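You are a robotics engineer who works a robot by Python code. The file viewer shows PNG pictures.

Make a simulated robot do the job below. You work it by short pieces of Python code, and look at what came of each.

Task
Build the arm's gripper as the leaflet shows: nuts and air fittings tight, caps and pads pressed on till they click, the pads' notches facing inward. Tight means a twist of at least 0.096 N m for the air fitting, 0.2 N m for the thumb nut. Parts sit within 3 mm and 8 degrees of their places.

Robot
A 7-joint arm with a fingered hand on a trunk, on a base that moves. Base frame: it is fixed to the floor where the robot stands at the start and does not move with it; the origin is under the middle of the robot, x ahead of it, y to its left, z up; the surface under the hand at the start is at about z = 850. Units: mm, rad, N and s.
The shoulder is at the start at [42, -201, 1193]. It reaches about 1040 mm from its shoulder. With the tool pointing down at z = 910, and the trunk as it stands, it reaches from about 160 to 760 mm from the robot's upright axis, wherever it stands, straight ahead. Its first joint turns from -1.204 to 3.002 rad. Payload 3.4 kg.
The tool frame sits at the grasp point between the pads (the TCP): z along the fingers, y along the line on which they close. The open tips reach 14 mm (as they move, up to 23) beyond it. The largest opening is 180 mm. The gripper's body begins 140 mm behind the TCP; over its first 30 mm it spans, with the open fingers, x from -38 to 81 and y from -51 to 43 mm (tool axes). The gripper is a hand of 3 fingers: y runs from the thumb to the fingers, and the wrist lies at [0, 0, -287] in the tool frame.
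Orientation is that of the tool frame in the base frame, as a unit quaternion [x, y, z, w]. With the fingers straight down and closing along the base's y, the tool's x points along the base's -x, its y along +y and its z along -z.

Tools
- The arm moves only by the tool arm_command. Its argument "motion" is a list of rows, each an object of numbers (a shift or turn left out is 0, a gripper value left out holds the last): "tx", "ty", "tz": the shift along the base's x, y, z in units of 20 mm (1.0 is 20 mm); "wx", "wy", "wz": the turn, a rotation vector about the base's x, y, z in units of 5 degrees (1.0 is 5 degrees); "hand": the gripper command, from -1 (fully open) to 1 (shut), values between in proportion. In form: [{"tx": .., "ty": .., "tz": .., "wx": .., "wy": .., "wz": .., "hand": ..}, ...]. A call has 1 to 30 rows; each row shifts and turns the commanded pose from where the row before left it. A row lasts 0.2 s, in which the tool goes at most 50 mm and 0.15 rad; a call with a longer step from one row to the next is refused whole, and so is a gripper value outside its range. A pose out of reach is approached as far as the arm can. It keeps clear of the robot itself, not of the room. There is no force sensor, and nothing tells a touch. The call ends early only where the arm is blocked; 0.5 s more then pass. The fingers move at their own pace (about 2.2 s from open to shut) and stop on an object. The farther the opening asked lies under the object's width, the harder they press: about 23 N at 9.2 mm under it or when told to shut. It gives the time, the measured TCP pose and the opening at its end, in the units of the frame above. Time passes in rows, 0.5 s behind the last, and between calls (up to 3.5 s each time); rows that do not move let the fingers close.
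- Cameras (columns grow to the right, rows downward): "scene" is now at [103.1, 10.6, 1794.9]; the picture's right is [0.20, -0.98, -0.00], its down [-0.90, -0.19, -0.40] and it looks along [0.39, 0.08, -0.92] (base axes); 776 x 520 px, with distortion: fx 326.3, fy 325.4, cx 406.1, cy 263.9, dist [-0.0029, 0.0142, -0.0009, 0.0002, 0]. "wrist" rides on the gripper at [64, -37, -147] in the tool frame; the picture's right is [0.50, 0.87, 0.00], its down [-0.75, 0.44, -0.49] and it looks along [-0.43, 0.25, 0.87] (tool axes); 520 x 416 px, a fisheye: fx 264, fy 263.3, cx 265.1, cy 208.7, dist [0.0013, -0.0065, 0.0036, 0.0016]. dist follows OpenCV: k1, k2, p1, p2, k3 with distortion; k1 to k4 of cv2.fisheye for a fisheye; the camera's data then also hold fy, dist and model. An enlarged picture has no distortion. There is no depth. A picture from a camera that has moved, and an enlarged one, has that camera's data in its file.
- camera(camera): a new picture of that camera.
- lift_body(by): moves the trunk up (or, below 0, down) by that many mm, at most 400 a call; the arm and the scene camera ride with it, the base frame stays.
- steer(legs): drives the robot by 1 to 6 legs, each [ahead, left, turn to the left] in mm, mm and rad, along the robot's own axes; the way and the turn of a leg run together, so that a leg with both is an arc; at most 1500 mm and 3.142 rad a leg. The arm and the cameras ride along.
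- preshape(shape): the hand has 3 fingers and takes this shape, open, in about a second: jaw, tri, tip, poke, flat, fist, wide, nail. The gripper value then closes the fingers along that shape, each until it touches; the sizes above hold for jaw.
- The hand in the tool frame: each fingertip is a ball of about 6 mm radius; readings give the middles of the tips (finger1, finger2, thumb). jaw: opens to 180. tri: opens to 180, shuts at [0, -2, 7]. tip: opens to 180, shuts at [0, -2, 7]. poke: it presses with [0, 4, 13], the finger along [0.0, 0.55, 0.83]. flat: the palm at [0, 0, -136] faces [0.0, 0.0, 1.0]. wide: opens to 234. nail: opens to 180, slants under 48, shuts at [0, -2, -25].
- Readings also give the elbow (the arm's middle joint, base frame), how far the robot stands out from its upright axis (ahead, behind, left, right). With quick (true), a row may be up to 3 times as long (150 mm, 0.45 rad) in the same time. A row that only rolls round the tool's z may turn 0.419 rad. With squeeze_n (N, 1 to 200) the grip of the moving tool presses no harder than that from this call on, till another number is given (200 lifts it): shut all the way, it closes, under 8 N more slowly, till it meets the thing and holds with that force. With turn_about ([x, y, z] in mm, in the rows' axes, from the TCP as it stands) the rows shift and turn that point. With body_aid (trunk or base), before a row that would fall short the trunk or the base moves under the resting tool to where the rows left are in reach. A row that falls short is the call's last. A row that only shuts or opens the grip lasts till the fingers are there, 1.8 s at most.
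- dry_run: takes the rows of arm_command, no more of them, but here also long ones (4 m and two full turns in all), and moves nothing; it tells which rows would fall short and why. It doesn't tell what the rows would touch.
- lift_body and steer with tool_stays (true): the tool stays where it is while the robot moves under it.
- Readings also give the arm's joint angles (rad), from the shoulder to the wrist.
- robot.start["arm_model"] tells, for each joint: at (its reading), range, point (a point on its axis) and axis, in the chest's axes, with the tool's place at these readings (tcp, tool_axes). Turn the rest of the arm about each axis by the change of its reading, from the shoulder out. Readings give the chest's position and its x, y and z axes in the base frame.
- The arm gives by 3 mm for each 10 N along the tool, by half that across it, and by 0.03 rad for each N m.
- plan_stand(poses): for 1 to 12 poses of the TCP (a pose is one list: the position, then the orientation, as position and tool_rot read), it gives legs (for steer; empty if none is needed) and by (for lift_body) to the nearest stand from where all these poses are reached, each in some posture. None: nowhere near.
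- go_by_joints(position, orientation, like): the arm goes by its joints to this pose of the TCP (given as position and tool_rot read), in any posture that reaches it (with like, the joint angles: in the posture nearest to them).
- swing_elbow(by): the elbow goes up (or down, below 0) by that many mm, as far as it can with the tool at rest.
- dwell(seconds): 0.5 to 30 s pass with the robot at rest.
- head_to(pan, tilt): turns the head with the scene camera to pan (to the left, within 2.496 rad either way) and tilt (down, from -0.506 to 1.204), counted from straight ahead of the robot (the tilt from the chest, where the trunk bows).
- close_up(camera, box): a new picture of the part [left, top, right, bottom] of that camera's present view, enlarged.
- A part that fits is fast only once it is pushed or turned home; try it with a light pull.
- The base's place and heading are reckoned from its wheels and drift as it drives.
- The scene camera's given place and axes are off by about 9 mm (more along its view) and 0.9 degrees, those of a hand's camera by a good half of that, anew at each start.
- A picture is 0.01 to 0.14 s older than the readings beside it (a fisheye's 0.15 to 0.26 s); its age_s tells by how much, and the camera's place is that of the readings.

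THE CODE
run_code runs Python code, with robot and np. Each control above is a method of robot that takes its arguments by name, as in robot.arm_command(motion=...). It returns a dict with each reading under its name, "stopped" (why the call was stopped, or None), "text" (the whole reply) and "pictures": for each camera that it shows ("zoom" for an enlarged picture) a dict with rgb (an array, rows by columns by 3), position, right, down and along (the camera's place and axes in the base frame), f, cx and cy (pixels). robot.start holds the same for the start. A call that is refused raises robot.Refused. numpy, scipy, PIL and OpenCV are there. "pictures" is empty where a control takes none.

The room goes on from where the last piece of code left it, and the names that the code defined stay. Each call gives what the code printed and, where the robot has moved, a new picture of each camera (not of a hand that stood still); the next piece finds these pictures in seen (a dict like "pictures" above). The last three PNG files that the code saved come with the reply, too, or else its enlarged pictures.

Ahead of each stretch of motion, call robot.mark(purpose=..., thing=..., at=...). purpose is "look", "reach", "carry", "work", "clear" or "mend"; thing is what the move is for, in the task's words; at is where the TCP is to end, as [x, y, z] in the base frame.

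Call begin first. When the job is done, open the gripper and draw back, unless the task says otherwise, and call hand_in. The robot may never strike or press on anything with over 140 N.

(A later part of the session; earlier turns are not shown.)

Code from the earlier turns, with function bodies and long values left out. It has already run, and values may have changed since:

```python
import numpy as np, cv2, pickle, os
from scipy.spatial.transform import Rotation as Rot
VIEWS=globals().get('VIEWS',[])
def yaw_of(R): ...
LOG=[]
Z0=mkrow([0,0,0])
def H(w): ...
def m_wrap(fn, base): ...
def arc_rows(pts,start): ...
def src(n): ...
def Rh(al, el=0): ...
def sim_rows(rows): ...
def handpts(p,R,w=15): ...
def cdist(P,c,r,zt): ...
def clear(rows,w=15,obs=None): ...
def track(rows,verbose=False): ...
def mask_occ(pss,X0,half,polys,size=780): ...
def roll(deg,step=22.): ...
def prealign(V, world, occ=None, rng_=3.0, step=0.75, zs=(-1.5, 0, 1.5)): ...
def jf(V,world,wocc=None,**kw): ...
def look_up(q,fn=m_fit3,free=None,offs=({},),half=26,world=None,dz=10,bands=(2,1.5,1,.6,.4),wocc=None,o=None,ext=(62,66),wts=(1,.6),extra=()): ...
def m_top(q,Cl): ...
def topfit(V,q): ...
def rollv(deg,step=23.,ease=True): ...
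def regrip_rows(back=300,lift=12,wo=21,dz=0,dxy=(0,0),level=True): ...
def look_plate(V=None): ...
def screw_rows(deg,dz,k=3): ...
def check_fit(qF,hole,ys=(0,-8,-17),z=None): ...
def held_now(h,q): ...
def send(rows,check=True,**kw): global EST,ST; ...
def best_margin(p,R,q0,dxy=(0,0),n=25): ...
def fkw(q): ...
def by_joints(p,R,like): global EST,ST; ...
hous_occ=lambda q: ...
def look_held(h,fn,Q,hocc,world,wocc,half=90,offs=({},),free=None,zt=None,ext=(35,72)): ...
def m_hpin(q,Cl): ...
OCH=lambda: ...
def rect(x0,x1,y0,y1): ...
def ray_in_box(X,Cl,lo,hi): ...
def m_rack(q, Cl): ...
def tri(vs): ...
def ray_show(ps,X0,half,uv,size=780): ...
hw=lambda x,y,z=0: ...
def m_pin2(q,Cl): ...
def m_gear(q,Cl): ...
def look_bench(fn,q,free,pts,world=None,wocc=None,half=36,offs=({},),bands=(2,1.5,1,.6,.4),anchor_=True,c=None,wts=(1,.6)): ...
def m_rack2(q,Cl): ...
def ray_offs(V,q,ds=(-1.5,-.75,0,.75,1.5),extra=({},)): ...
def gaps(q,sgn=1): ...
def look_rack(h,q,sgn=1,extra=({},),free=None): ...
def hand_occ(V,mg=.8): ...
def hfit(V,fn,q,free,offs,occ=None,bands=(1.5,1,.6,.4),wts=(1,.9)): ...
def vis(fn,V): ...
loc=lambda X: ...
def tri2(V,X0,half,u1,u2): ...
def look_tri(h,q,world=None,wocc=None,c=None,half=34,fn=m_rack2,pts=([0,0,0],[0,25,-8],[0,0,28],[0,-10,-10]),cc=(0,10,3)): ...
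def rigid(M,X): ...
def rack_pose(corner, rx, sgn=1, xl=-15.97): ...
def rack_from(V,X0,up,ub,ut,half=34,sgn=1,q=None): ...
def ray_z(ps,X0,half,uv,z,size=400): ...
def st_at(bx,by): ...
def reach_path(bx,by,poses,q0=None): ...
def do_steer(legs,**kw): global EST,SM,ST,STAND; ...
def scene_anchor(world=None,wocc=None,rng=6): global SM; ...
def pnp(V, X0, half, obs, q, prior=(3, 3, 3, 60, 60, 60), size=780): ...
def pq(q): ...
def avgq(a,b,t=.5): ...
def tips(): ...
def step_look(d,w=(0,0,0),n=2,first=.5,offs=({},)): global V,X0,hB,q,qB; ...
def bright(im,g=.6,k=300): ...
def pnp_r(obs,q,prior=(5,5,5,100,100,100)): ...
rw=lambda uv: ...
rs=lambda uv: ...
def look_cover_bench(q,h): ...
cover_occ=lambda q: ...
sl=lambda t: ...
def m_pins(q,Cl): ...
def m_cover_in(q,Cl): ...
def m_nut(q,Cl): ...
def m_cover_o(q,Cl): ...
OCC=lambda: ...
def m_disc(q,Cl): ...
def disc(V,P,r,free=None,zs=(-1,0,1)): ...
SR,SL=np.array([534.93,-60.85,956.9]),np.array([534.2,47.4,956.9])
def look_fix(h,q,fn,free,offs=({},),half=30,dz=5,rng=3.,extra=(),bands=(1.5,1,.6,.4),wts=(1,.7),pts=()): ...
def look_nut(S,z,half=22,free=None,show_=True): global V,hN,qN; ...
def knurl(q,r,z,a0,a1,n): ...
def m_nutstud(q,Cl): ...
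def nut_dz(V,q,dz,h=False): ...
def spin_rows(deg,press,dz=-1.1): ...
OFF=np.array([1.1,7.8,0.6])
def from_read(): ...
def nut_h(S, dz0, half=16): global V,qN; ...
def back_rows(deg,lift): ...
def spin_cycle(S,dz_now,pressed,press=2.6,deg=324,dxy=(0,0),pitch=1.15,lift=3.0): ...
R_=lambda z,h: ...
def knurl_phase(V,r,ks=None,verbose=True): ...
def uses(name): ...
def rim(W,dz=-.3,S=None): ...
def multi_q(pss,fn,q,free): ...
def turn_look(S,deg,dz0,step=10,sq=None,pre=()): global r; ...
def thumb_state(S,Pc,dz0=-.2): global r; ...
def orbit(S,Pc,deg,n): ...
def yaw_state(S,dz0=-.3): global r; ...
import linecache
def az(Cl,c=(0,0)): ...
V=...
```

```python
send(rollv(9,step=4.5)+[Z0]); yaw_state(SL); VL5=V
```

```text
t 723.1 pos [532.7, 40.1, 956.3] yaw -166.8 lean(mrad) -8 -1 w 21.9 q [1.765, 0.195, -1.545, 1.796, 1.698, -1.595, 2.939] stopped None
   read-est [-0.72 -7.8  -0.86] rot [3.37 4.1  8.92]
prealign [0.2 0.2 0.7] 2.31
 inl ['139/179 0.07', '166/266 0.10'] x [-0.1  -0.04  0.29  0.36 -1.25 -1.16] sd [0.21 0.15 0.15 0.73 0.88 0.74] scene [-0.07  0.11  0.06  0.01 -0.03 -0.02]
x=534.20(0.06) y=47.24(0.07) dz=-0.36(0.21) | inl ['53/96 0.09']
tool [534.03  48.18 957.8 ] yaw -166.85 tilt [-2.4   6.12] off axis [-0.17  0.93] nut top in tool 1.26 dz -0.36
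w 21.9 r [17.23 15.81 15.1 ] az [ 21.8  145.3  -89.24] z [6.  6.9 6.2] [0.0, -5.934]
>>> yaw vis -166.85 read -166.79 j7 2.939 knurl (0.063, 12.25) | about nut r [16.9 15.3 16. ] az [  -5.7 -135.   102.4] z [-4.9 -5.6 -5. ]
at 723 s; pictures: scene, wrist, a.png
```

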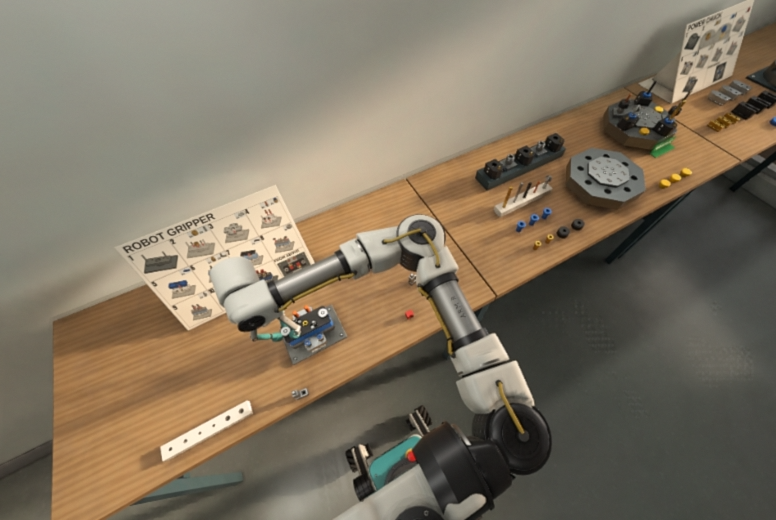

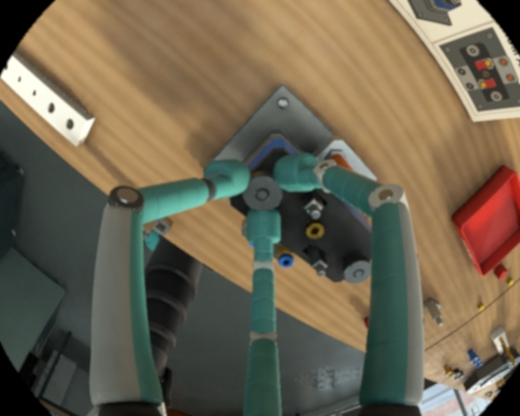

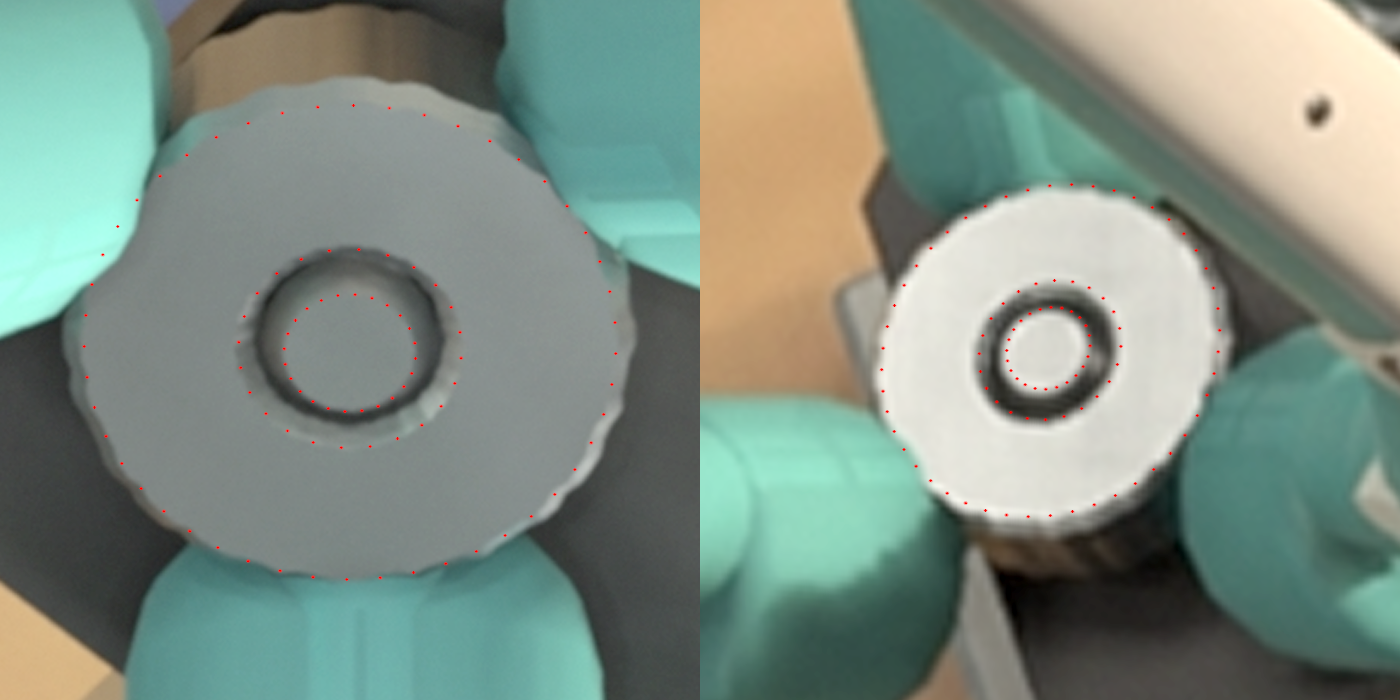

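```python
send([H(37),Z0]); yaw_state(SL); VL6=V
import cv2
from scipy.optimize import least_squares
def unproj_fe(w,uv):
    K=np.array([[w['f'],0,w['cx']],[0,w['fy'],w['cy']],[0,0,1.]]); x=cv2.fisheye.undistortPoints(uv.reshape(-1,1,2).astype(np.float64),K,np.array(w['dist'][:4],float)).reshape(-1,2)
    d=np.c_[x,np.ones(len(x))]; return d/np.linalg.norm(d,axis=1)[:,None]
def spring(Va,Vb,show_=False):
    a,b=Va['w'],Vb['w']; ga,gb=[cv2.GaussianBlur(cv2.cvtColor(np.ascontiguousarray(p['rgb']),cv2.COLOR_RGB2GRAY),(0,0),.8) for p in (a,b)]
    m=np.zeros(ga.shape,np.uint8); yy,xx=np.mgrid[:416,:520]; m[np.hypot(xx-265,yy-208)<262]=255
    for poly in ([(85,175),(250,140),(345,140),(425,180),(435,416),(345,416),(360,225),(300,215),(290,416),(235,416),(235,215),(160,235),(175,416),(85,416)],): cv2.fillPoly(m,[np.array(poly)],0)
    p0=cv2.goodFeaturesToTrack(ga,600,.004,5,mask=m)
    p1,st,_=cv2.calcOpticalFlowPyrLK(ga,gb,p0,None,winSize=(15,15),maxLevel=2); p0b,_,_=cv2.calcOpticalFlowPyrLK(gb,ga,p1,None,winSize=(15,15),maxLevel=2)
    ok=(st[:,0]==1)&(np.linalg.norm(p0b-p0,axis=2)[:,0]<.1); p0=p0[ok,0]; p1=p1[ok,0]
    Rc=np.c_[a['right'],a['down'],a['along']]; C=np.array(a['position'],float)+OFF
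    da=unproj_fe(a,p0)@Rc.T; db=unproj_fe(b,p1)@Rc.T
    t=(851-C[2])/np.minimum(da[:,2],-1e-3); X=C+da*t[:,None]; onb=(X[:,0]>368)&(X[:,0]<800)&(da[:,2]<-.05)
    fixt=(np.abs(X[:,0]-540)<150)&(np.abs(X[:,1]+6)<170)&(np.hypot(p0[:,0]-270,p0[:,1]-215)<125)
    t=np.where(onb,t,np.where(X[:,0]<=368,1100/np.maximum(-da[:,2],.3),300)); X=C+da*t[:,None]; k=~fixt
    T=np.array(Va['st']['position'])+OFF
    def res(x):
        R=Rot.from_rotvec(x[:3]*1e-3); C2=T+x[3:]+R.apply(C-T); d=X[k]-C2; d/=np.linalg.norm(d,axis=1)[:,None]
        return ((d-R.apply(db[k]))*264).ravel()
    s=least_squares(res,np.zeros(6),loss='cauchy',f_scale=.08); J=s.jac; sd=np.sqrt(np.diag(np.linalg.inv(J.T@J)))*.08
    print('n',k.sum(),'rot mrad',np.round(s.x[:3],2),'shift',np.round(s.x[3:],2),'sd',np.round(sd,2),'med res',np.round(np.median(np.abs(s.fun)),3)); return s.x
print('right nut, release'); spring(VIEWS[243],VIEWS[244]); print('right nut, closing'); spring(VIEWS[240],VIEWS[241]); print('left, release'); spring(VL5,VL6)
```

```text
t 725.0 pos [532.4, 40.0, 958.9] yaw -167.6 lean(mrad) -6 -1 w 37.5 q [1.766, 0.195, -1.543, 1.791, 1.7, -1.597, 2.95] stopped None
   read-est [-1.63 -8.18  1.1 ] rot [  1.67  -0.17 -13.01]
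prealign [0.9 0.2 0. ] 2.3
 inl ['154/210 0.07', '177/264 0.10'] x [ 0.23 -0.01  0.05 -0.92 -0.57 -1.9 ] sd [0.23 0.16 0.15 0.77 1.11 0.8 ] scene [ 0.01 -0.08 -0.03 -0.1  -0.02  0.03]
x=534.10(0.06) y=47.29(0.06) dz=-0.11(0.20) | inl ['66/96 0.09']
tool [534.63  47.97 959.56] yaw -167.55 tilt [-0.89  7.09] off axis [0.52 0.68] nut top in tool 2.78 dz -0.11
w 37.5 r [25.29 23.96 23.8 ] az [ 29.1  148.83 -89.28] z [6.8 6.6 6.5] [0.0, -5.934]
>>> yaw vis -167.55 read -167.60 j7 2.950 knurl (0.067, 12.98) | about nut r [25.6 23.1 24.4] az [ -14.9 -136.8  100.3] z [-4.  -3.5 -3.5]
right nut, release
n 358 rot mrad [ 0.37  1.42 -9.59] shift [ 0.3  -0.82  0.76] sd [0.09 0.09 0.08 0.03 0.03 0.02] med res 0.103
right nut, closing
n 378 rot mrad [ 0.15 -0.6   0.09] shift [-0.27  1.53 -1.59] sd [0.09 0.09 0.07 0.02 0.02 0.02] med res 0.098
left, release
n 154 rot mrad [  2.35   0.32 -13.78] shift [ 1.08 -0.6   2.27] sd [0.11 0.18 0.09 0.05 0.04 0.04] med res 0.11
at 725 s; pictures: scene, wrist, a.png
```

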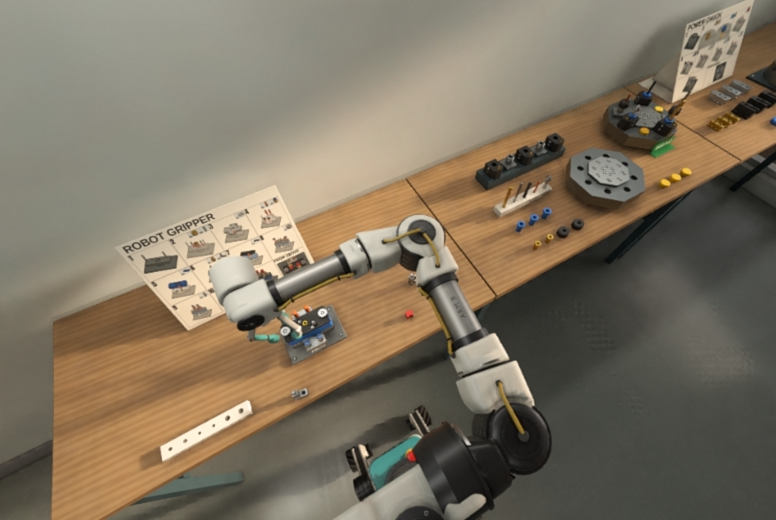

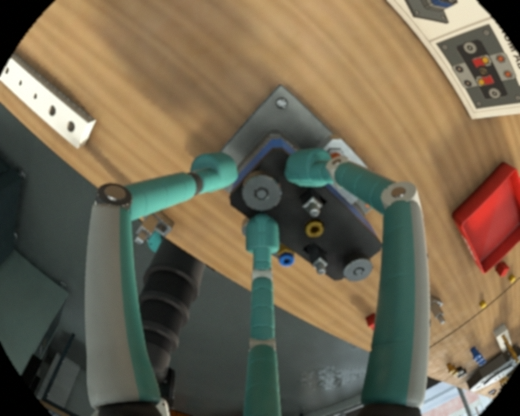

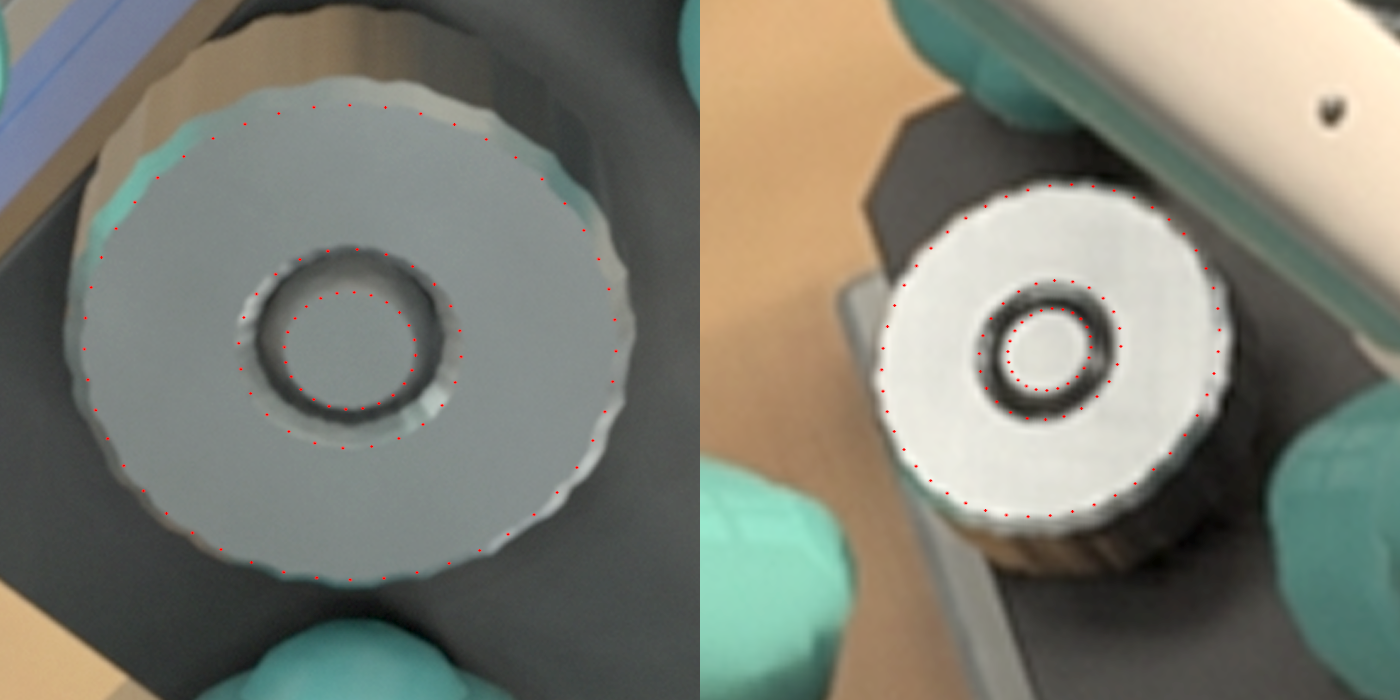

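```python
rows=rollv(-48,step=16); rows[0].update(tx=-.3/20,ty=-.3/20,tz=-1.2/20)
rows[0]['wz']=min(rows[0]['wz'],8.4/5); rest=48-5*sum(a['wz'] for a in rows); rows[1]['wz']+=rest/5
send(rows+[H(13),Z0]+rollv(11,step=5.5)+[Z0,Z0]); yaw_state(SL); VL7=V
```

```text
t 728.0 pos [531.1, 38.9, 956.4] yaw -130.7 lean(mrad) -4 0 w 26.5 q [1.74, 0.197, -1.525, 1.799, 1.677, -1.613, 2.314] stopped None
   read-est [-3.23 -8.77 -1.96] rot [ 5.11 -0.67 -2.83]
prealign [1.25 0.55 0.  ] 1.91
 inl ['102/162 0.10', '165/251 0.09'] x [-0.21 -0.04  0.26  0.09 -0.02  1.01] sd [0.24 0.14 0.2  0.67 0.86 1.06] scene [ 0.1  -0.   -0.02 -0.02 -0.05 -0.02]
x=534.66(0.04) y=47.27(0.06) dz=-0.41(0.17) | inl ['72/96 0.07']
tool [533.32  47.21 957.25] yaw -130.63 tilt [0.12 4.76] off axis [-1.33 -0.06] nut top in tool 0.76 dz -0.41
w 26.5 r [17.67 16.04 15.2 ] az [ 25.11 142.34 -89.25] z [5.7 6.  5.2] [0.698, -5.236]
>>> yaw vis -130.63 read -130.71 j7 2.314 knurl (0.099, 12.48) | about nut r [16.4 16.2 16.2] az [ 26.  -97.8 142. ] z [-5.1 -5.3 -4.5]
at 728 s; pictures: scene, wrist, a.png
```

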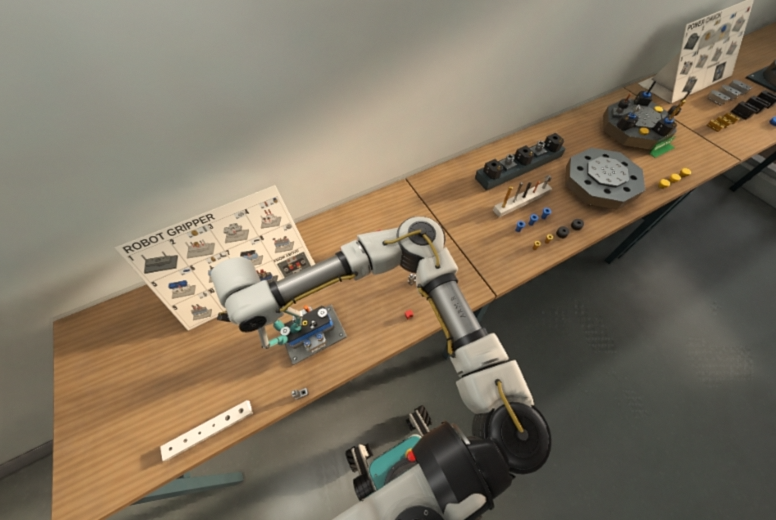

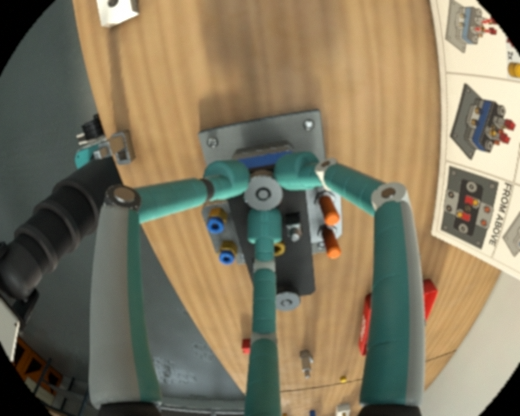

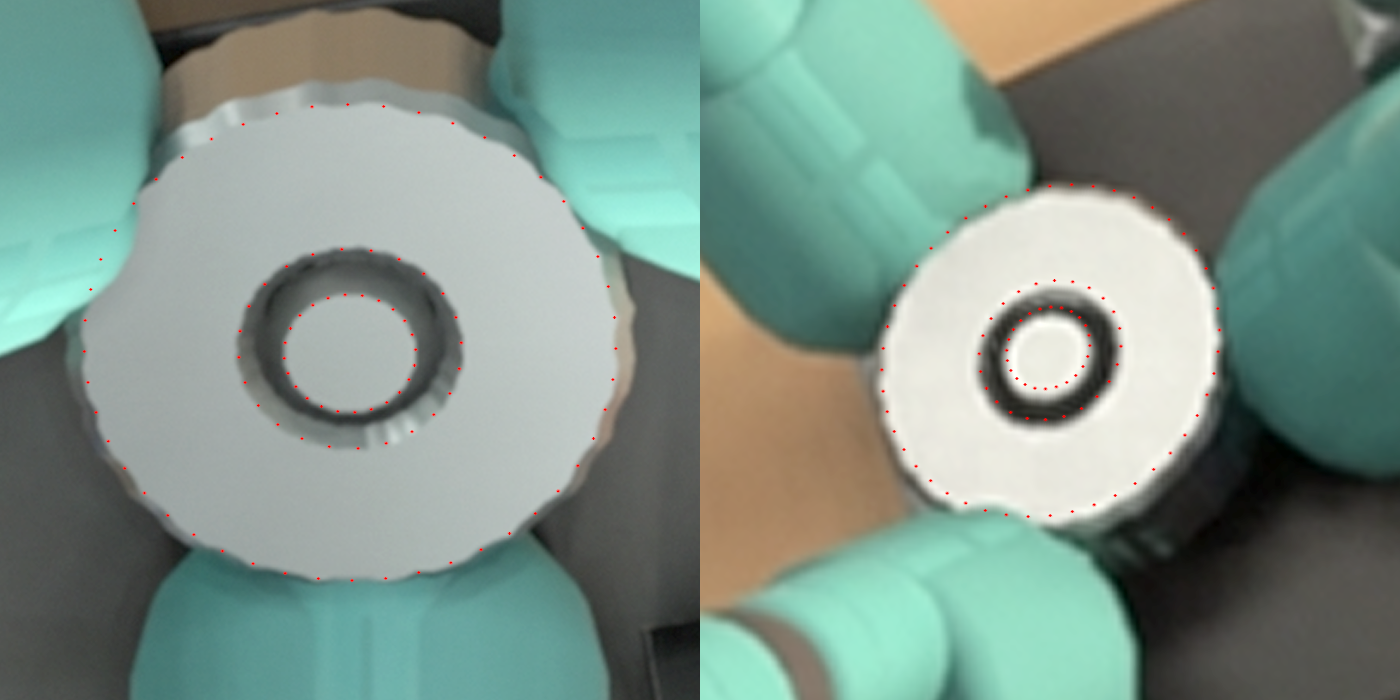

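```python
send(rollv(10,step=5)+[Z0,Z0]); yaw_state(SL); VL8=V
```

```text
t 729.2 pos [530.9, 39.1, 956.3] yaw -140.3 lean(mrad) -8 -1 w 25.7 q [1.742, 0.197, -1.527, 1.796, 1.681, -1.613, 2.477] stopped None
   read-est [-2.42 -8.11 -0.95] rot [-1.75  3.53  6.24]
prealign [ 0.2  0.2 -0.7] 2.4
 inl ['149/197 0.07', '162/257 0.09'] x [ 0.13 -0.26 -0.02  0.56 -0.78 -1.76] sd [0.18 0.16 0.16 0.75 0.92 0.65] scene [ 0.01  0.06 -0.01 -0.01 -0.02 -0.03]
x=534.11(0.04) y=47.43(0.06) dz=-0.45(0.16) | inl ['73/96 0.06']
tool [532.33  46.97 956.12] yaw -140.17 tilt [-1.52  6.82] off axis [-1.79 -0.46] nut top in tool -0.33 dz -0.45
w 25.7 r [16.89 15.09 15.2 ] az [ 19.72 138.49 -89.25] z [5.9 6.  5.2] [0.524, -5.411]
>>> yaw vis -140.17 read -140.27 j7 2.477 knurl (0.085, 12.42) | about nut r [15.  15.9 16.1] az [  20.8 -104.9  135.2] z [-6.5 -6.4 -5.6]
at 729 s; pictures: scene, wrist, a.png
```

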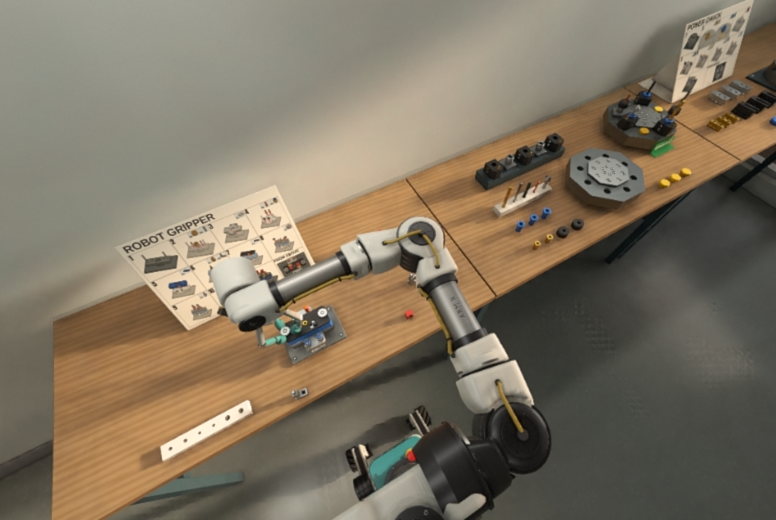

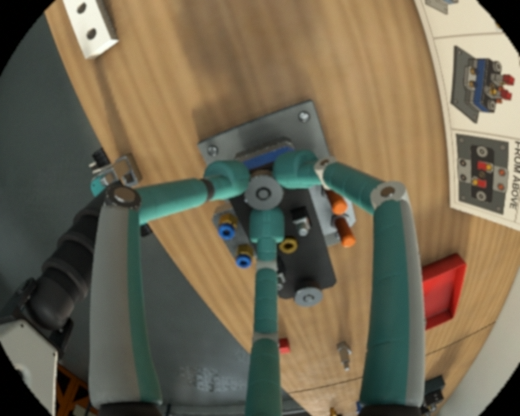

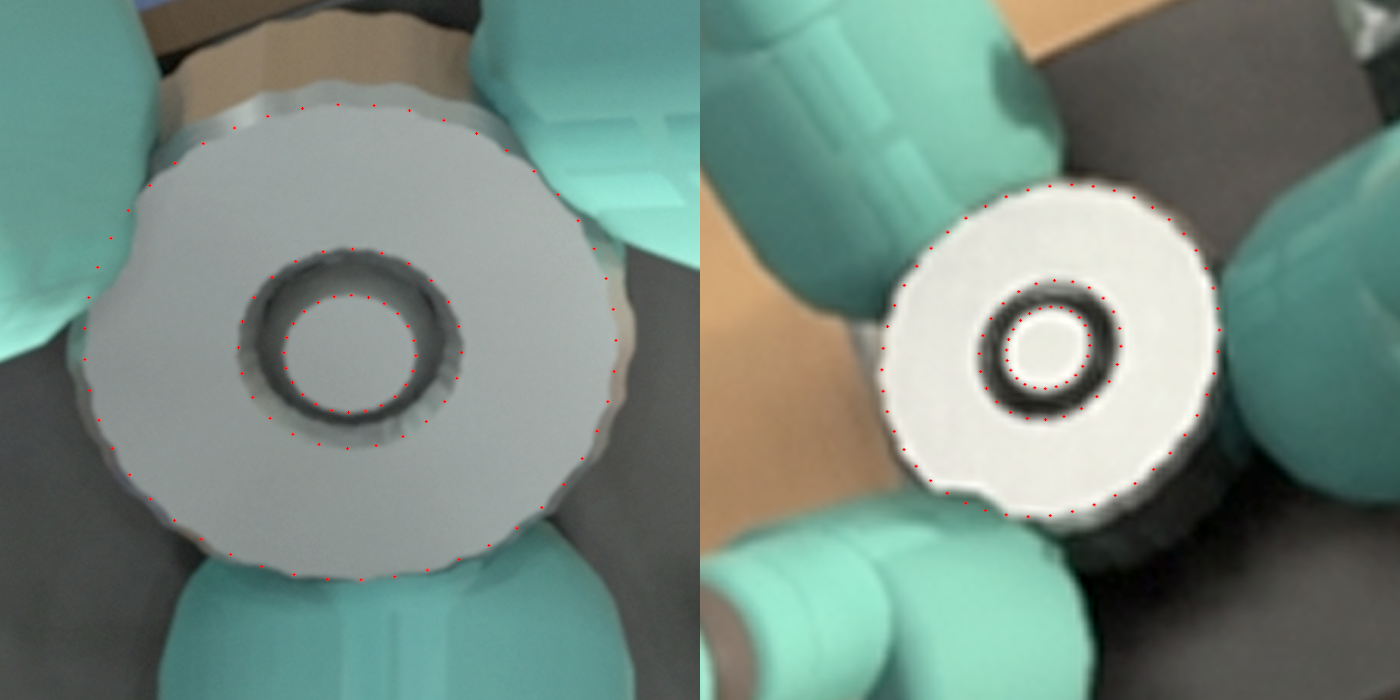

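```python
send(rollv(8,step=4)+[Z0]*4); yaw_state(SL); VL9=V
```

```text
t 730.5 pos [532.1, 40.6, 956.5] yaw -148.0 lean(mrad) -3 -3 w 26.5 q [1.745, 0.195, -1.531, 1.798, 1.681, -1.611, 2.615] stopped None
   read-est [-0.23 -6.37  0.38] rot [-2.45 -3.67  3.84]
prealign [-0.5  -0.85 -0.7 ] 2.34
 inl ['142/210 0.07', '171/249 0.10'] x [-0.11 -0.16 -0.12 -0.04 -0.54 -0.89] sd [0.17 0.15 0.15 0.7  0.8  0.65] scene [-0.05 -0.1  -0.01 -0.02 -0.04 -0.01]
x=534.06(0.04) y=47.39(0.05) dz=-0.38(0.17) | inl ['75/96 0.06']
tool [532.61  47.42 956.26] yaw -148.07 tilt [-2.42  3.65] off axis [-1.45  0.03] nut top in tool -0.25 dz -0.38
w 26.5 r [16.95 14.49 15.2 ] az [ 27.77 140.6  -89.25] z [6.4 6.  5.2] [0.349, -5.585]
>>> yaw vis -148.07 read -147.95 j7 2.615 knurl (0.086, 6.8) | about nut r [15.5 15.  16. ] az [   4.6 -114.   125.6] z [-6.8 -6.3 -5.5]
at 731 s; pictures: scene, wrist, a.png
```

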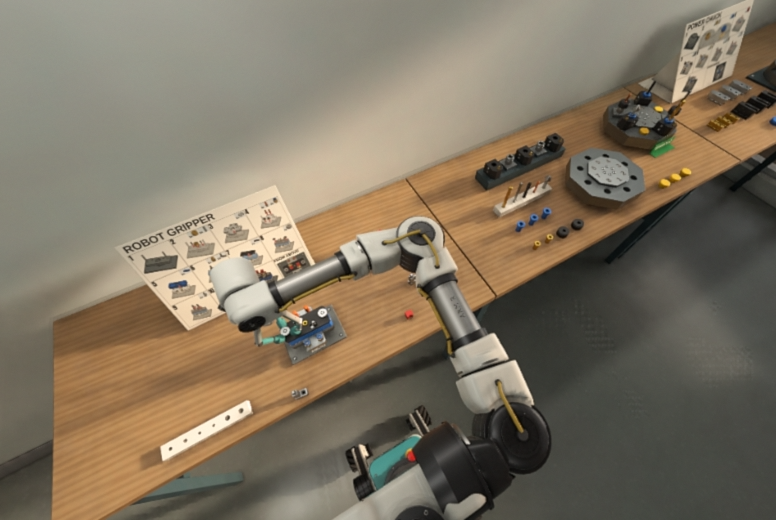

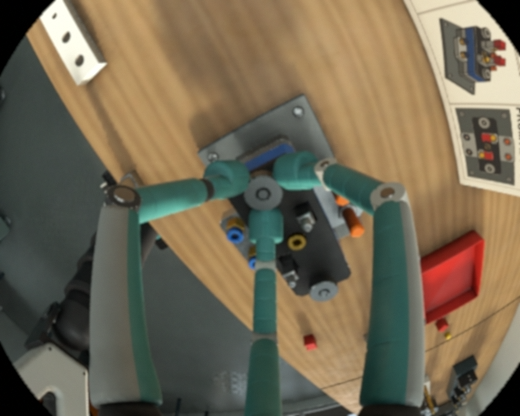

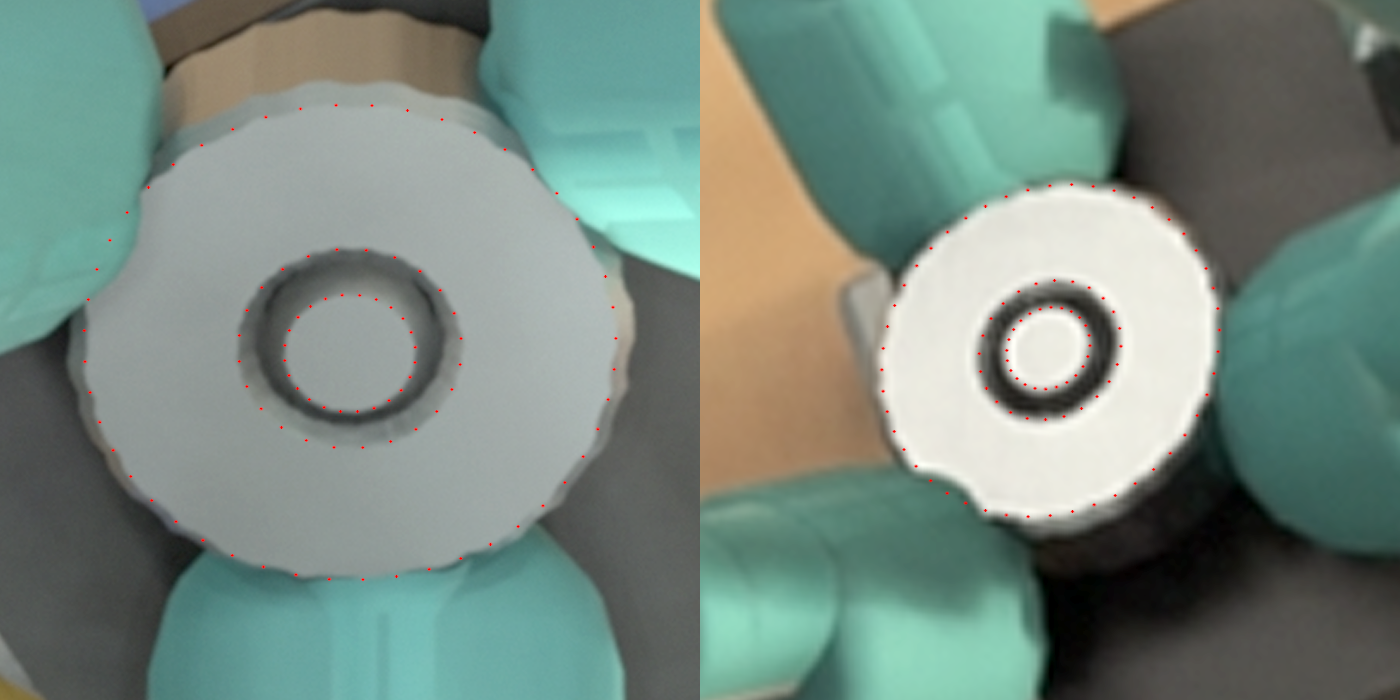

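```python
robot.mark(purpose='clear',thing='thumb nut',at=[534.,47.5,958.])
send([H(38),Z0]); yaw_state(SL); VL10=V; spring(VL9,VL10)
```

```text
t 732.6 pos [532.5, 39.8, 956.1] yaw -148.7 lean(mrad) -4 -1 w 37.3 q [1.747, 0.195, -1.531, 1.794, 1.681, -1.611, 2.623] stopped None
   read-est [-0.11 -7.62 -0.16] rot [  1.3    0.18 -10.63]
prealign [0.2  0.55 0.7 ] 2.38
 inl ['147/217 0.06', '169/268 0.10'] x [-0.3  -0.18 -0.67  0.01 -0.54 -0.02] sd [0.19 0.15 0.17 0.72 1.03 0.63] scene [-0.03  0.07  0.01 -0.03 -0.04 -0.01]
x=534.06(0.04) y=47.38(0.05) dz=-0.17(0.18) | inl ['78/96 0.07']
tool [533.58  47.97 956.71] yaw -148.63 tilt [-2.84  3.85] off axis [-0.48  0.59] nut top in tool -0.02 dz -0.17
w 37.3 r [28.42 24.3  23.4 ] az [ 28.82 149.32 -89.76] z [8.2 7.7 7.2] [0.349, -5.585]
>>> yaw vis -148.63 read -148.68 j7 2.623 knurl (0.084, 5.67) | about nut r [27.9 24.  24.1] az [   3.8 -119.6  121.5] z [-8.2 -7.5 -7.1]
n 113 rot mrad [  1.03  -0.93 -10.12] shift [1.3  0.35 0.19] sd [0.31 0.23 0.13 0.07 0.08 0.06] med res 0.212
at 733 s; pictures: scene, wrist, a.png
```

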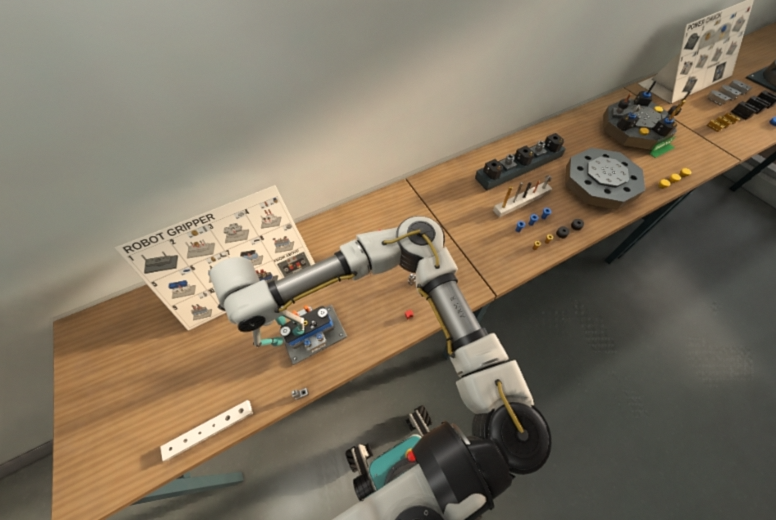

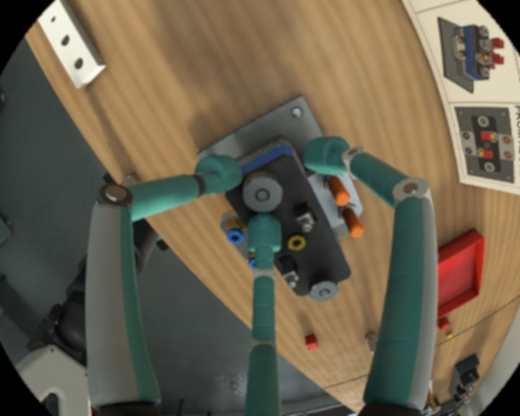

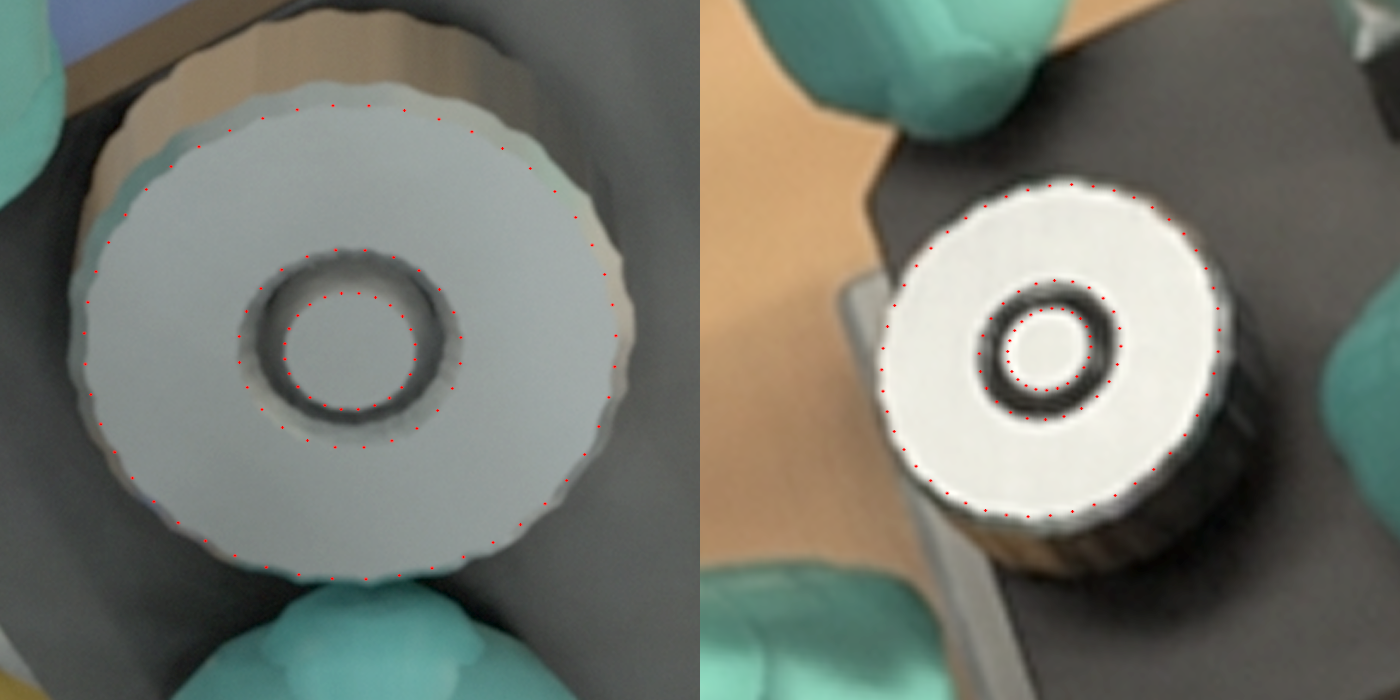

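```python
print(len(LOG))
last=None
for i,s in enumerate(LOG):
    if s['t']>420: break
    p=np.array(s['position']); y=yaw_of(Rot.from_quat(s['tool_rot']))
    if s['t']>130: print(i,s['t'],np.round(p,0),'yaw %.1f'%y,'w',s['width'],'j7',s['joint angles'][6])
```

```text
304
54 130.4 [613. 164. 884.] yaw -26.7 w 28.9 j7 -0.182
55 131.9 [615. 166. 864.] yaw -28.2 w 28.9 j7 -0.155
56 133.7 [616. 164. 864.] yaw -28.7 w 11.4 j7 -0.15
57 135.8 [598. 183. 864.] yaw -68.1 w 11.3 j7 0.606
58 138.5 [516. 207. 865.] yaw -105.4 w 10.6 j7 1.445
59 140.5 [517. 207. 862.] yaw -105.3 w 12.4 j7 1.443
60 142.0 [512. 242. 878.] yaw -110.5 w 5.3 j7 1.623
61 143.8 [517. 206. 865.] yaw -105.4 w 26.5 j7 1.442
62 144.5 [516. 206. 865.] yaw -105.4 w 23.7 j7 1.442
63 147.1 [503. 199. 863.] yaw -104.0 w 42.1 j7 1.417
64 148.6 [506. 209. 863.] yaw -105.0 w 18.0 j7 1.459
65 149.5 [506. 210. 863.] yaw -105.1 w 15.2 j7 1.461
66 150.0 [506. 210. 863.] yaw -105.1 w 15.2 j7 1.461
67 150.5 [506. 210. 863.] yaw -105.1 w 15.2 j7 1.461
68 151.0 [506. 210. 863.] yaw -105.1 w 15.2 j7 1.461
69 151.5 [506. 210. 863.] yaw -105.0 w 15.2 j7 1.461
70 154.3 [503. 200. 865.] yaw -104.0 w 47.1 j7 1.426
71 156.5 [492. 207. 865.] yaw -99.1 w 43.6 j7 1.365
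72 159.3 [484. 207. 907.] yaw -39.2 w 41.1 j7 0.323
73 160.2 [484. 207. 907.] yaw -39.2 w 178.6 j7 0.323
74 162.9 [484. 207. 907.] yaw -39.2 w 25.5 j7 0.323
75 164.8 [485. 207. 838.] yaw -39.0 w 25.8 j7 0.337
76 166.1 [486. 210. 833.] yaw -39.0 w 26.4 j7 0.347
77 167.4 [487. 210. 832.] yaw -39.0 w 7.3 j7 0.347
78 169.8 [507. 246. 848.] yaw -50.2 w 6.3 j7 0.592
79 171.1 [505. 243. 846.] yaw -50.3 w 7.0 j7 0.588
80 173.1 [505. 243. 845.] yaw -50.3 w 24.5 j7 0.588
81 174.8 [505. 244. 919.] yaw -50.3 w 23.8 j7 0.583
82 175.7 [505. 244. 919.] yaw -50.3 w 175.6 j7 0.583
83 179.6 [506. 230. 886.] yaw -78.3 w 18.5 j7 -0.326
84 181.3 [505. 229. 874.] yaw -78.2 w 18.5 j7 -0.368
85 182.0 [505. 232. 873.] yaw -78.3 w 18.5 j7 -0.367
86 183.9 [504. 232. 873.] yaw -78.3 w 5.3 j7 -0.367
87 186.0 [506. 231. 890.] yaw -78.3 w 5.0 j7 -0.312
88 188.9 [511. 262. 896.] yaw -78.4 w 6.3 j7 1.101
89 190.3 [511. 262. 896.] yaw -78.4 w 43.3 j7 1.101
90 192.5 [530. 275. 888.] yaw -49.9 w 43.3 j7 0.607
91 194.9 [530. 270. 880.] yaw -49.8 w 44.1 j7 0.606
92 197.3 [511. 259. 878.] yaw -49.9 w 44.5 j7 0.607
93 199.6 [508. 255. 879.] yaw -90.2 w 28.1 j7 1.304
94 201.0 [508. 250. 878.] yaw -90.1 w 18.8 j7 1.29
95 202.8 [508. 250. 878.] yaw -90.1 w 7.8 j7 1.29
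96 204.4 [509. 254. 878.] yaw -90.1 w 7.6 j7 1.3
97 206.3 [511. 259. 877.] yaw -90.1 w 13.9 j7 1.306
98 207.6 [510. 257. 877.] yaw -90.1 w 13.7 j7 1.302
99 208.8 [510. 257. 877.] yaw -90.1 w 11.2 j7 1.302
100 210.1 [511. 257. 887.] yaw -90.1 w 11.1 j7 1.302
101 214.5 [545. -37. 927.] yaw -90.1 w 9.3 j7 0.522
102 215.8 [545. -36. 925.] yaw -90.1 w 9.2 j7 0.527
103 217.7 [545. -33. 917.] yaw -90.1 w 9.0 j7 0.531
104 218.8 [546. -35. 912.] yaw -90.1 w 9.0 j7 0.525
105 220.4 [546. -36. 912.] yaw -90.1 w 20.4 j7 0.525
106 224.1 [547. 303. 884.] yaw -58.6 w 131.7 j7 0.78
107 225.6 [548. 304. 867.] yaw -58.6 w 131.7 j7 0.784
108 227.3 [548. 304. 866.] yaw -59.1 w 102.3 j7 0.789
109 228.8 [547. 303. 887.] yaw -59.1 w 101.3 j7 0.789
110 233.3 [526.   6. 980.] yaw 42.7 w 101.2 j7 -1.663
111 234.6 [522.   7. 976.] yaw 43.1 w 101.0 j7 -1.662
112 236.5 [524.   8. 971.] yaw 42.9 w 101.3 j7 -1.663
113 239.0 [524.   7. 926.] yaw 42.7 w 101.4 j7 -1.66
114 240.9 [523.   7. 910.] yaw 42.7 w 101.4 j7 -1.656
115 242.5 [523.   7. 910.] yaw 42.7 w 127.2 j7 -1.656
116 247.6 [644. 419. 888.] yaw -59.8 w 26.3 j7 0.737
117 249.9 [644. 415. 886.] yaw -59.8 w 8.8 j7 0.737
118 254.2 [581. -24. 952.] yaw -59.8 w 7.9 j7 -0.007
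119 255.5 [580. -23. 945.] yaw -59.8 w 7.9 j7 -0.003
120 257.4 [582. -22. 933.] yaw -59.8 w 10.4 j7 -0.003
121 258.8 [582. -22. 932.] yaw -59.8 w 26.1 j7 -0.003
122 263.4 [401. 532. 890.] yaw -60.4 w 25.9 j7 1.485
123 266.2 [402. 532. 886.] yaw -60.4 w 10.9 j7 1.485
124 271.3 [582.  10. 949.] yaw -59.8 w 9.9 j7 0.072
125 272.4 [584.  11. 945.] yaw -59.8 w 9.7 j7 0.075
126 274.3 [582.  12. 932.] yaw -59.8 w 9.3 j7 0.075
127 275.7 [584.  13. 932.] yaw -59.8 w 29.5 j7 0.075
128 280.1 [552. 147. 876.] yaw 48.8 w 29.5 j7 -1.445
129 282.3 [552. 147. 873.] yaw 48.8 w 17.6 j7 -1.443
130 286.0 [488. -25. 939.] yaw 104.6 w 7.6 j7 -2.817
131 289.2 [569. 144. 868.] yaw 121.4 w 35.9 j7 -2.744
132 292.0 [568. 143. 868.] yaw 122.6 w 15.9 j7 -2.77
133 294.4 [557. 137. 874.] yaw 122.6 w 15.6 j7 -2.77
134 296.7 [562. 138. 864.] yaw 122.6 w 34.6 j7 -2.772
135 299.8 [561. 138. 866.] yaw 122.6 w 15.2 j7 -2.772
136 301.9 [540. 125. 879.] yaw 122.6 w 15.6 j7 -2.779
137 308.1 [478. -21. 947.] yaw 77.7 w 14.6 j7 -0.614
138 309.5 [475. -21. 936.] yaw 81.1 w 14.6 j7 -0.627
139 311.1 [474. -22. 930.] yaw 80.9 w 15.1 j7 -0.613
140 316.5 [485. -24. 959.] yaw 103.8 w 30.8 j7 -2.908
141 318.4 [488. -23. 927.] yaw 80.4 w 23.3 j7 -2.494
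142 320.1 [488. -24. 927.] yaw 80.5 w 10.8 j7 -2.496
143 321.8 [488. -24. 925.] yaw -9.4 w 10.0 j7 -1.047
144 324.6 [487. -23. 926.] yaw 150.3 w 9.7 j7 2.426
145 331.1 [487. -23. 925.] yaw 90.3 w 10.8 j7 -2.576
146 334.7 [487. -23. 926.] yaw 150.6 w 10.9 j7 2.503
147 335.9 [488. -24. 925.] yaw 122.5 w 10.9 j7 2.939
148 342.7 [486. -26. 923.] yaw 92.1 w 13.1 j7 -2.615
149 346.9 [487. -25. 922.] yaw 127.0 w 11.4 j7 2.934
150 348.0 [487. -25. 922.] yaw 110.2 w 10.2 j7 3.023
151 351.5 [487. -25. 924.] yaw 155.3 w 12.6 j7 2.372
152 353.4 [487. -25. 924.] yaw 112.2 w 12.6 j7 3.0
153 359.1 [487. -25. 924.] yaw 5.8 w 12.0 j7 -1.119
154 361.0 [488. -25. 924.] yaw -94.1 w 12.5 j7 0.59
155 362.7 [487. -25. 923.] yaw -119.1 w 12.5 j7 1.007
156 365.2 [491. -21. 923.] yaw 140.8 w 3.0 j7 2.635
157 366.8 [487. -23. 924.] yaw 140.7 w 26.9 j7 2.639
158 373.3 [454. 124. 877.] yaw -51.2 w 30.1 j7 0.347
159 375.1 [455. 124. 875.] yaw -53.2 w 12.5 j7 0.38
160 376.0 [456. 124. 881.] yaw -53.2 w 11.8 j7 0.374
161 381.3 [487.  15. 941.] yaw 89.8 w 11.9 j7 -2.475
162 383.0 [487.  11. 936.] yaw 89.8 w 11.9 j7 -2.48
163 384.4 [488.  11. 928.] yaw 89.8 w 11.9 j7 -2.475
164 388.1 [487.  12. 928.] yaw 150.0 w 12.3 j7 2.71
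165 394.1 [487.  11. 930.] yaw 90.0 w 13.6 j7 -2.475
166 397.7 [488.  10. 927.] yaw 150.1 w 13.5 j7 2.716
167 403.5 [486.  12. 928.] yaw 89.8 w 11.3 j7 -2.473
168 407.2 [486.  11. 927.] yaw 150.0 w 12.5 j7 2.73
169 412.4 [486.  11. 926.] yaw 34.0 w 12.2 j7 -1.503
170 416.1 [486.  13. 926.] yaw -170.0 w 14.0 j7 2.049
171 417.7 [490.  11. 927.] yaw 178.3 w 14.1 j7 2.251
172 419.9 [489.  11. 945.] yaw 178.1 w 24.2 j7 2.248
at 733 s; pictures: none, as the robot has not moved
```

```python
for i in list(range(148,158))+list(range(166,173)):
    s=LOG[i]; R=Rot.from_quat(s['tool_rot']); p=np.array(s['position']); ft=np.array(s['fingertips'])
    print(i,s['t'],np.round(p,1),'yaw %.2f'%yaw_of(R),'w',s['width'],'j7',s['joint angles'][6],'| r',np.round(np.hypot(*ft[:,:2].T),1),'az',np.round(np.degrees(np.arctan2(ft[:,1],ft[:,0])),1),'z',ft[:,2])
ks=sorted([k for k in linecache.cache if k.startswith('code')],key=lambda k:int(k[4:]))
hit=[k for k in ks if 'air fitting' in ''.join(linecache.cache[k][2])]; print(hit)
print([(i,v['st']['t']) for i,v in enumerate(VIEWS) if 345<v['st']['t']<368 or 405<v['st']['t']<421])
```

```text
148 342.7 [485.5 -26.  923.4] yaw 92.11 w 13.1 j7 -2.615 | r [10.8 13.9 12.7] az [ 33.  142.9 -87.3] z [7.5 7.2 7. ]
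149 346.9 [486.6 -25.2 922.2] yaw 127.02 w 11.4 j7 2.934 | r [ 9.1  9.5 10.8] az [ 27.4 159.7 -88.9] z [5.8 7.5 6.9]
150 348.0 [486.7 -25.1 921.9] yaw 110.20 w 10.2 j7 3.023 | r [7.2 7.9 8.6] az [ 24.4 143.3 -87.3] z [5.2 6.6 5.9]
151 351.5 [487.3 -25.3 924.3] yaw 155.29 w 12.6 j7 2.372 | r [11.3 12.3 12.2] az [ 25.7 144.6 -91.4] z [6.  6.3 7.6]
152 353.4 [487.4 -25.2 924.3] yaw 112.17 w 12.6 j7 3.0 | r [10.6 12.3 12.2] az [ 33.8 144.6 -91.4] z [7.8 6.3 7.6]
153 359.1 [487.4 -25.4 923.9] yaw 5.84 w 12.0 j7 -1.119 | r [11.8 11.8  9.6] az [ 33.6 148.9 -94.8] z [7.9 6.9 5.8]
154 361.0 [487.6 -24.6 924.1] yaw -94.13 w 12.5 j7 0.59 | r [12.1 11.2  9.6] az [ 20.8 137.9 -94.8] z [6.7 6.6 5.8]
155 362.7 [487.3 -24.9 923.2] yaw -119.07 w 12.5 j7 1.007 | r [12.1 11.2  9.6] az [ 20.8 137.9 -94.8] z [6.7 6.6 5.8]
156 365.2 [490.7 -20.6 923.3] yaw 140.85 w 3.0 j7 2.635 | r [6.9 9.8 8.1] az [ -56.8 -143.7  -92.1] z [5.1 6.3 5.7]
157 366.8 [487.  -22.8 923.7] yaw 140.74 w 26.9 j7 2.639 | r [19.2 20.3 19.2] az [ 32.  150.2 -89.7] z [6.9 8.  6.7]
166 397.7 [487.9  10.2 926.8] yaw 150.09 w 13.5 j7 2.716 | r [10.5 12.4 12.5] az [ 29.7 153.6 -87.3] z [6.6 7.5 7.2]
167 403.5 [486.4  11.6 928.1] yaw 89.76 w 11.3 j7 -2.473 | r [10.4 11.8 13.1] az [ 26.8 146.7 -87.4] z [7.3 7.3 7.1]
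168 407.2 [485.8  10.9 926.8] yaw 149.98 w 12.5 j7 2.73 | r [12.2 10.4 11.6] az [ 28.9 145.5 -90. ] z [7.  6.6 6.5]
169 412.4 [486.2  11.4 925.7] yaw 33.97 w 12.2 j7 -1.503 | r [12.2 11.6 10.8] az [ 28.9 147.7 -91.1] z [7.  7.2 7.2]
170 416.1 [486.1  12.7 926.2] yaw -170.02 w 14.0 j7 2.049 | r [12.1 10.2 11.2] az [ 12.4 129.4 -92.6] z [6.7 5.9 5.8]
171 417.7 [490.   11.2 926.7] yaw 178.28 w 14.1 j7 2.251 | r [ 8.  13.3 12.1] az [  7.9 147.6 -91.4] z [6.  7.6 6.5]
172 419.9 [488.7  10.7 944.9] yaw 178.05 w 24.2 j7 2.248 | r [17.9 18.7 18. ] az [ 30.9 151.9 -90.6] z [7.2 7.2 6.8]
['code148', 'code149', 'code153', 'code155', 'code156', 'code160', 'code167', 'code169', 'code178', 'code183', 'code187', 'code189', 'code207', 'code208', 'code212', 'code217', 'code391']
[(132, 346.9), (133, 348.0), (134, 353.4), (135, 361.0), (136, 362.7), (137, 365.2), (138, 366.8), (145, 407.2), (146, 416.1), (147, 417.7), (148, 417.7)]
at 733 s; pictures: none, as the robot has not moved
```

```python
z1=robot.close_up(camera='wrist',box=[425,60,520,155])['pictures']['zoom']['rgb']
z2=robot.close_up(camera='wrist',box=[435,105,520,190])['pictures']['zoom']['rgb']
z3=robot.close_up(camera='wrist',box=[420,5,510,95])['pictures']['zoom']['rgb']
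from PIL import Image
ims=[np.array(Image.fromarray(z).resize((760,760),Image.LANCZOS).rotate(90)) for z in (z2,z3)]
Image.fromarray(np.hstack(ims)).save('a.png')
```

```text
at 733 s; pictures: a.png
```

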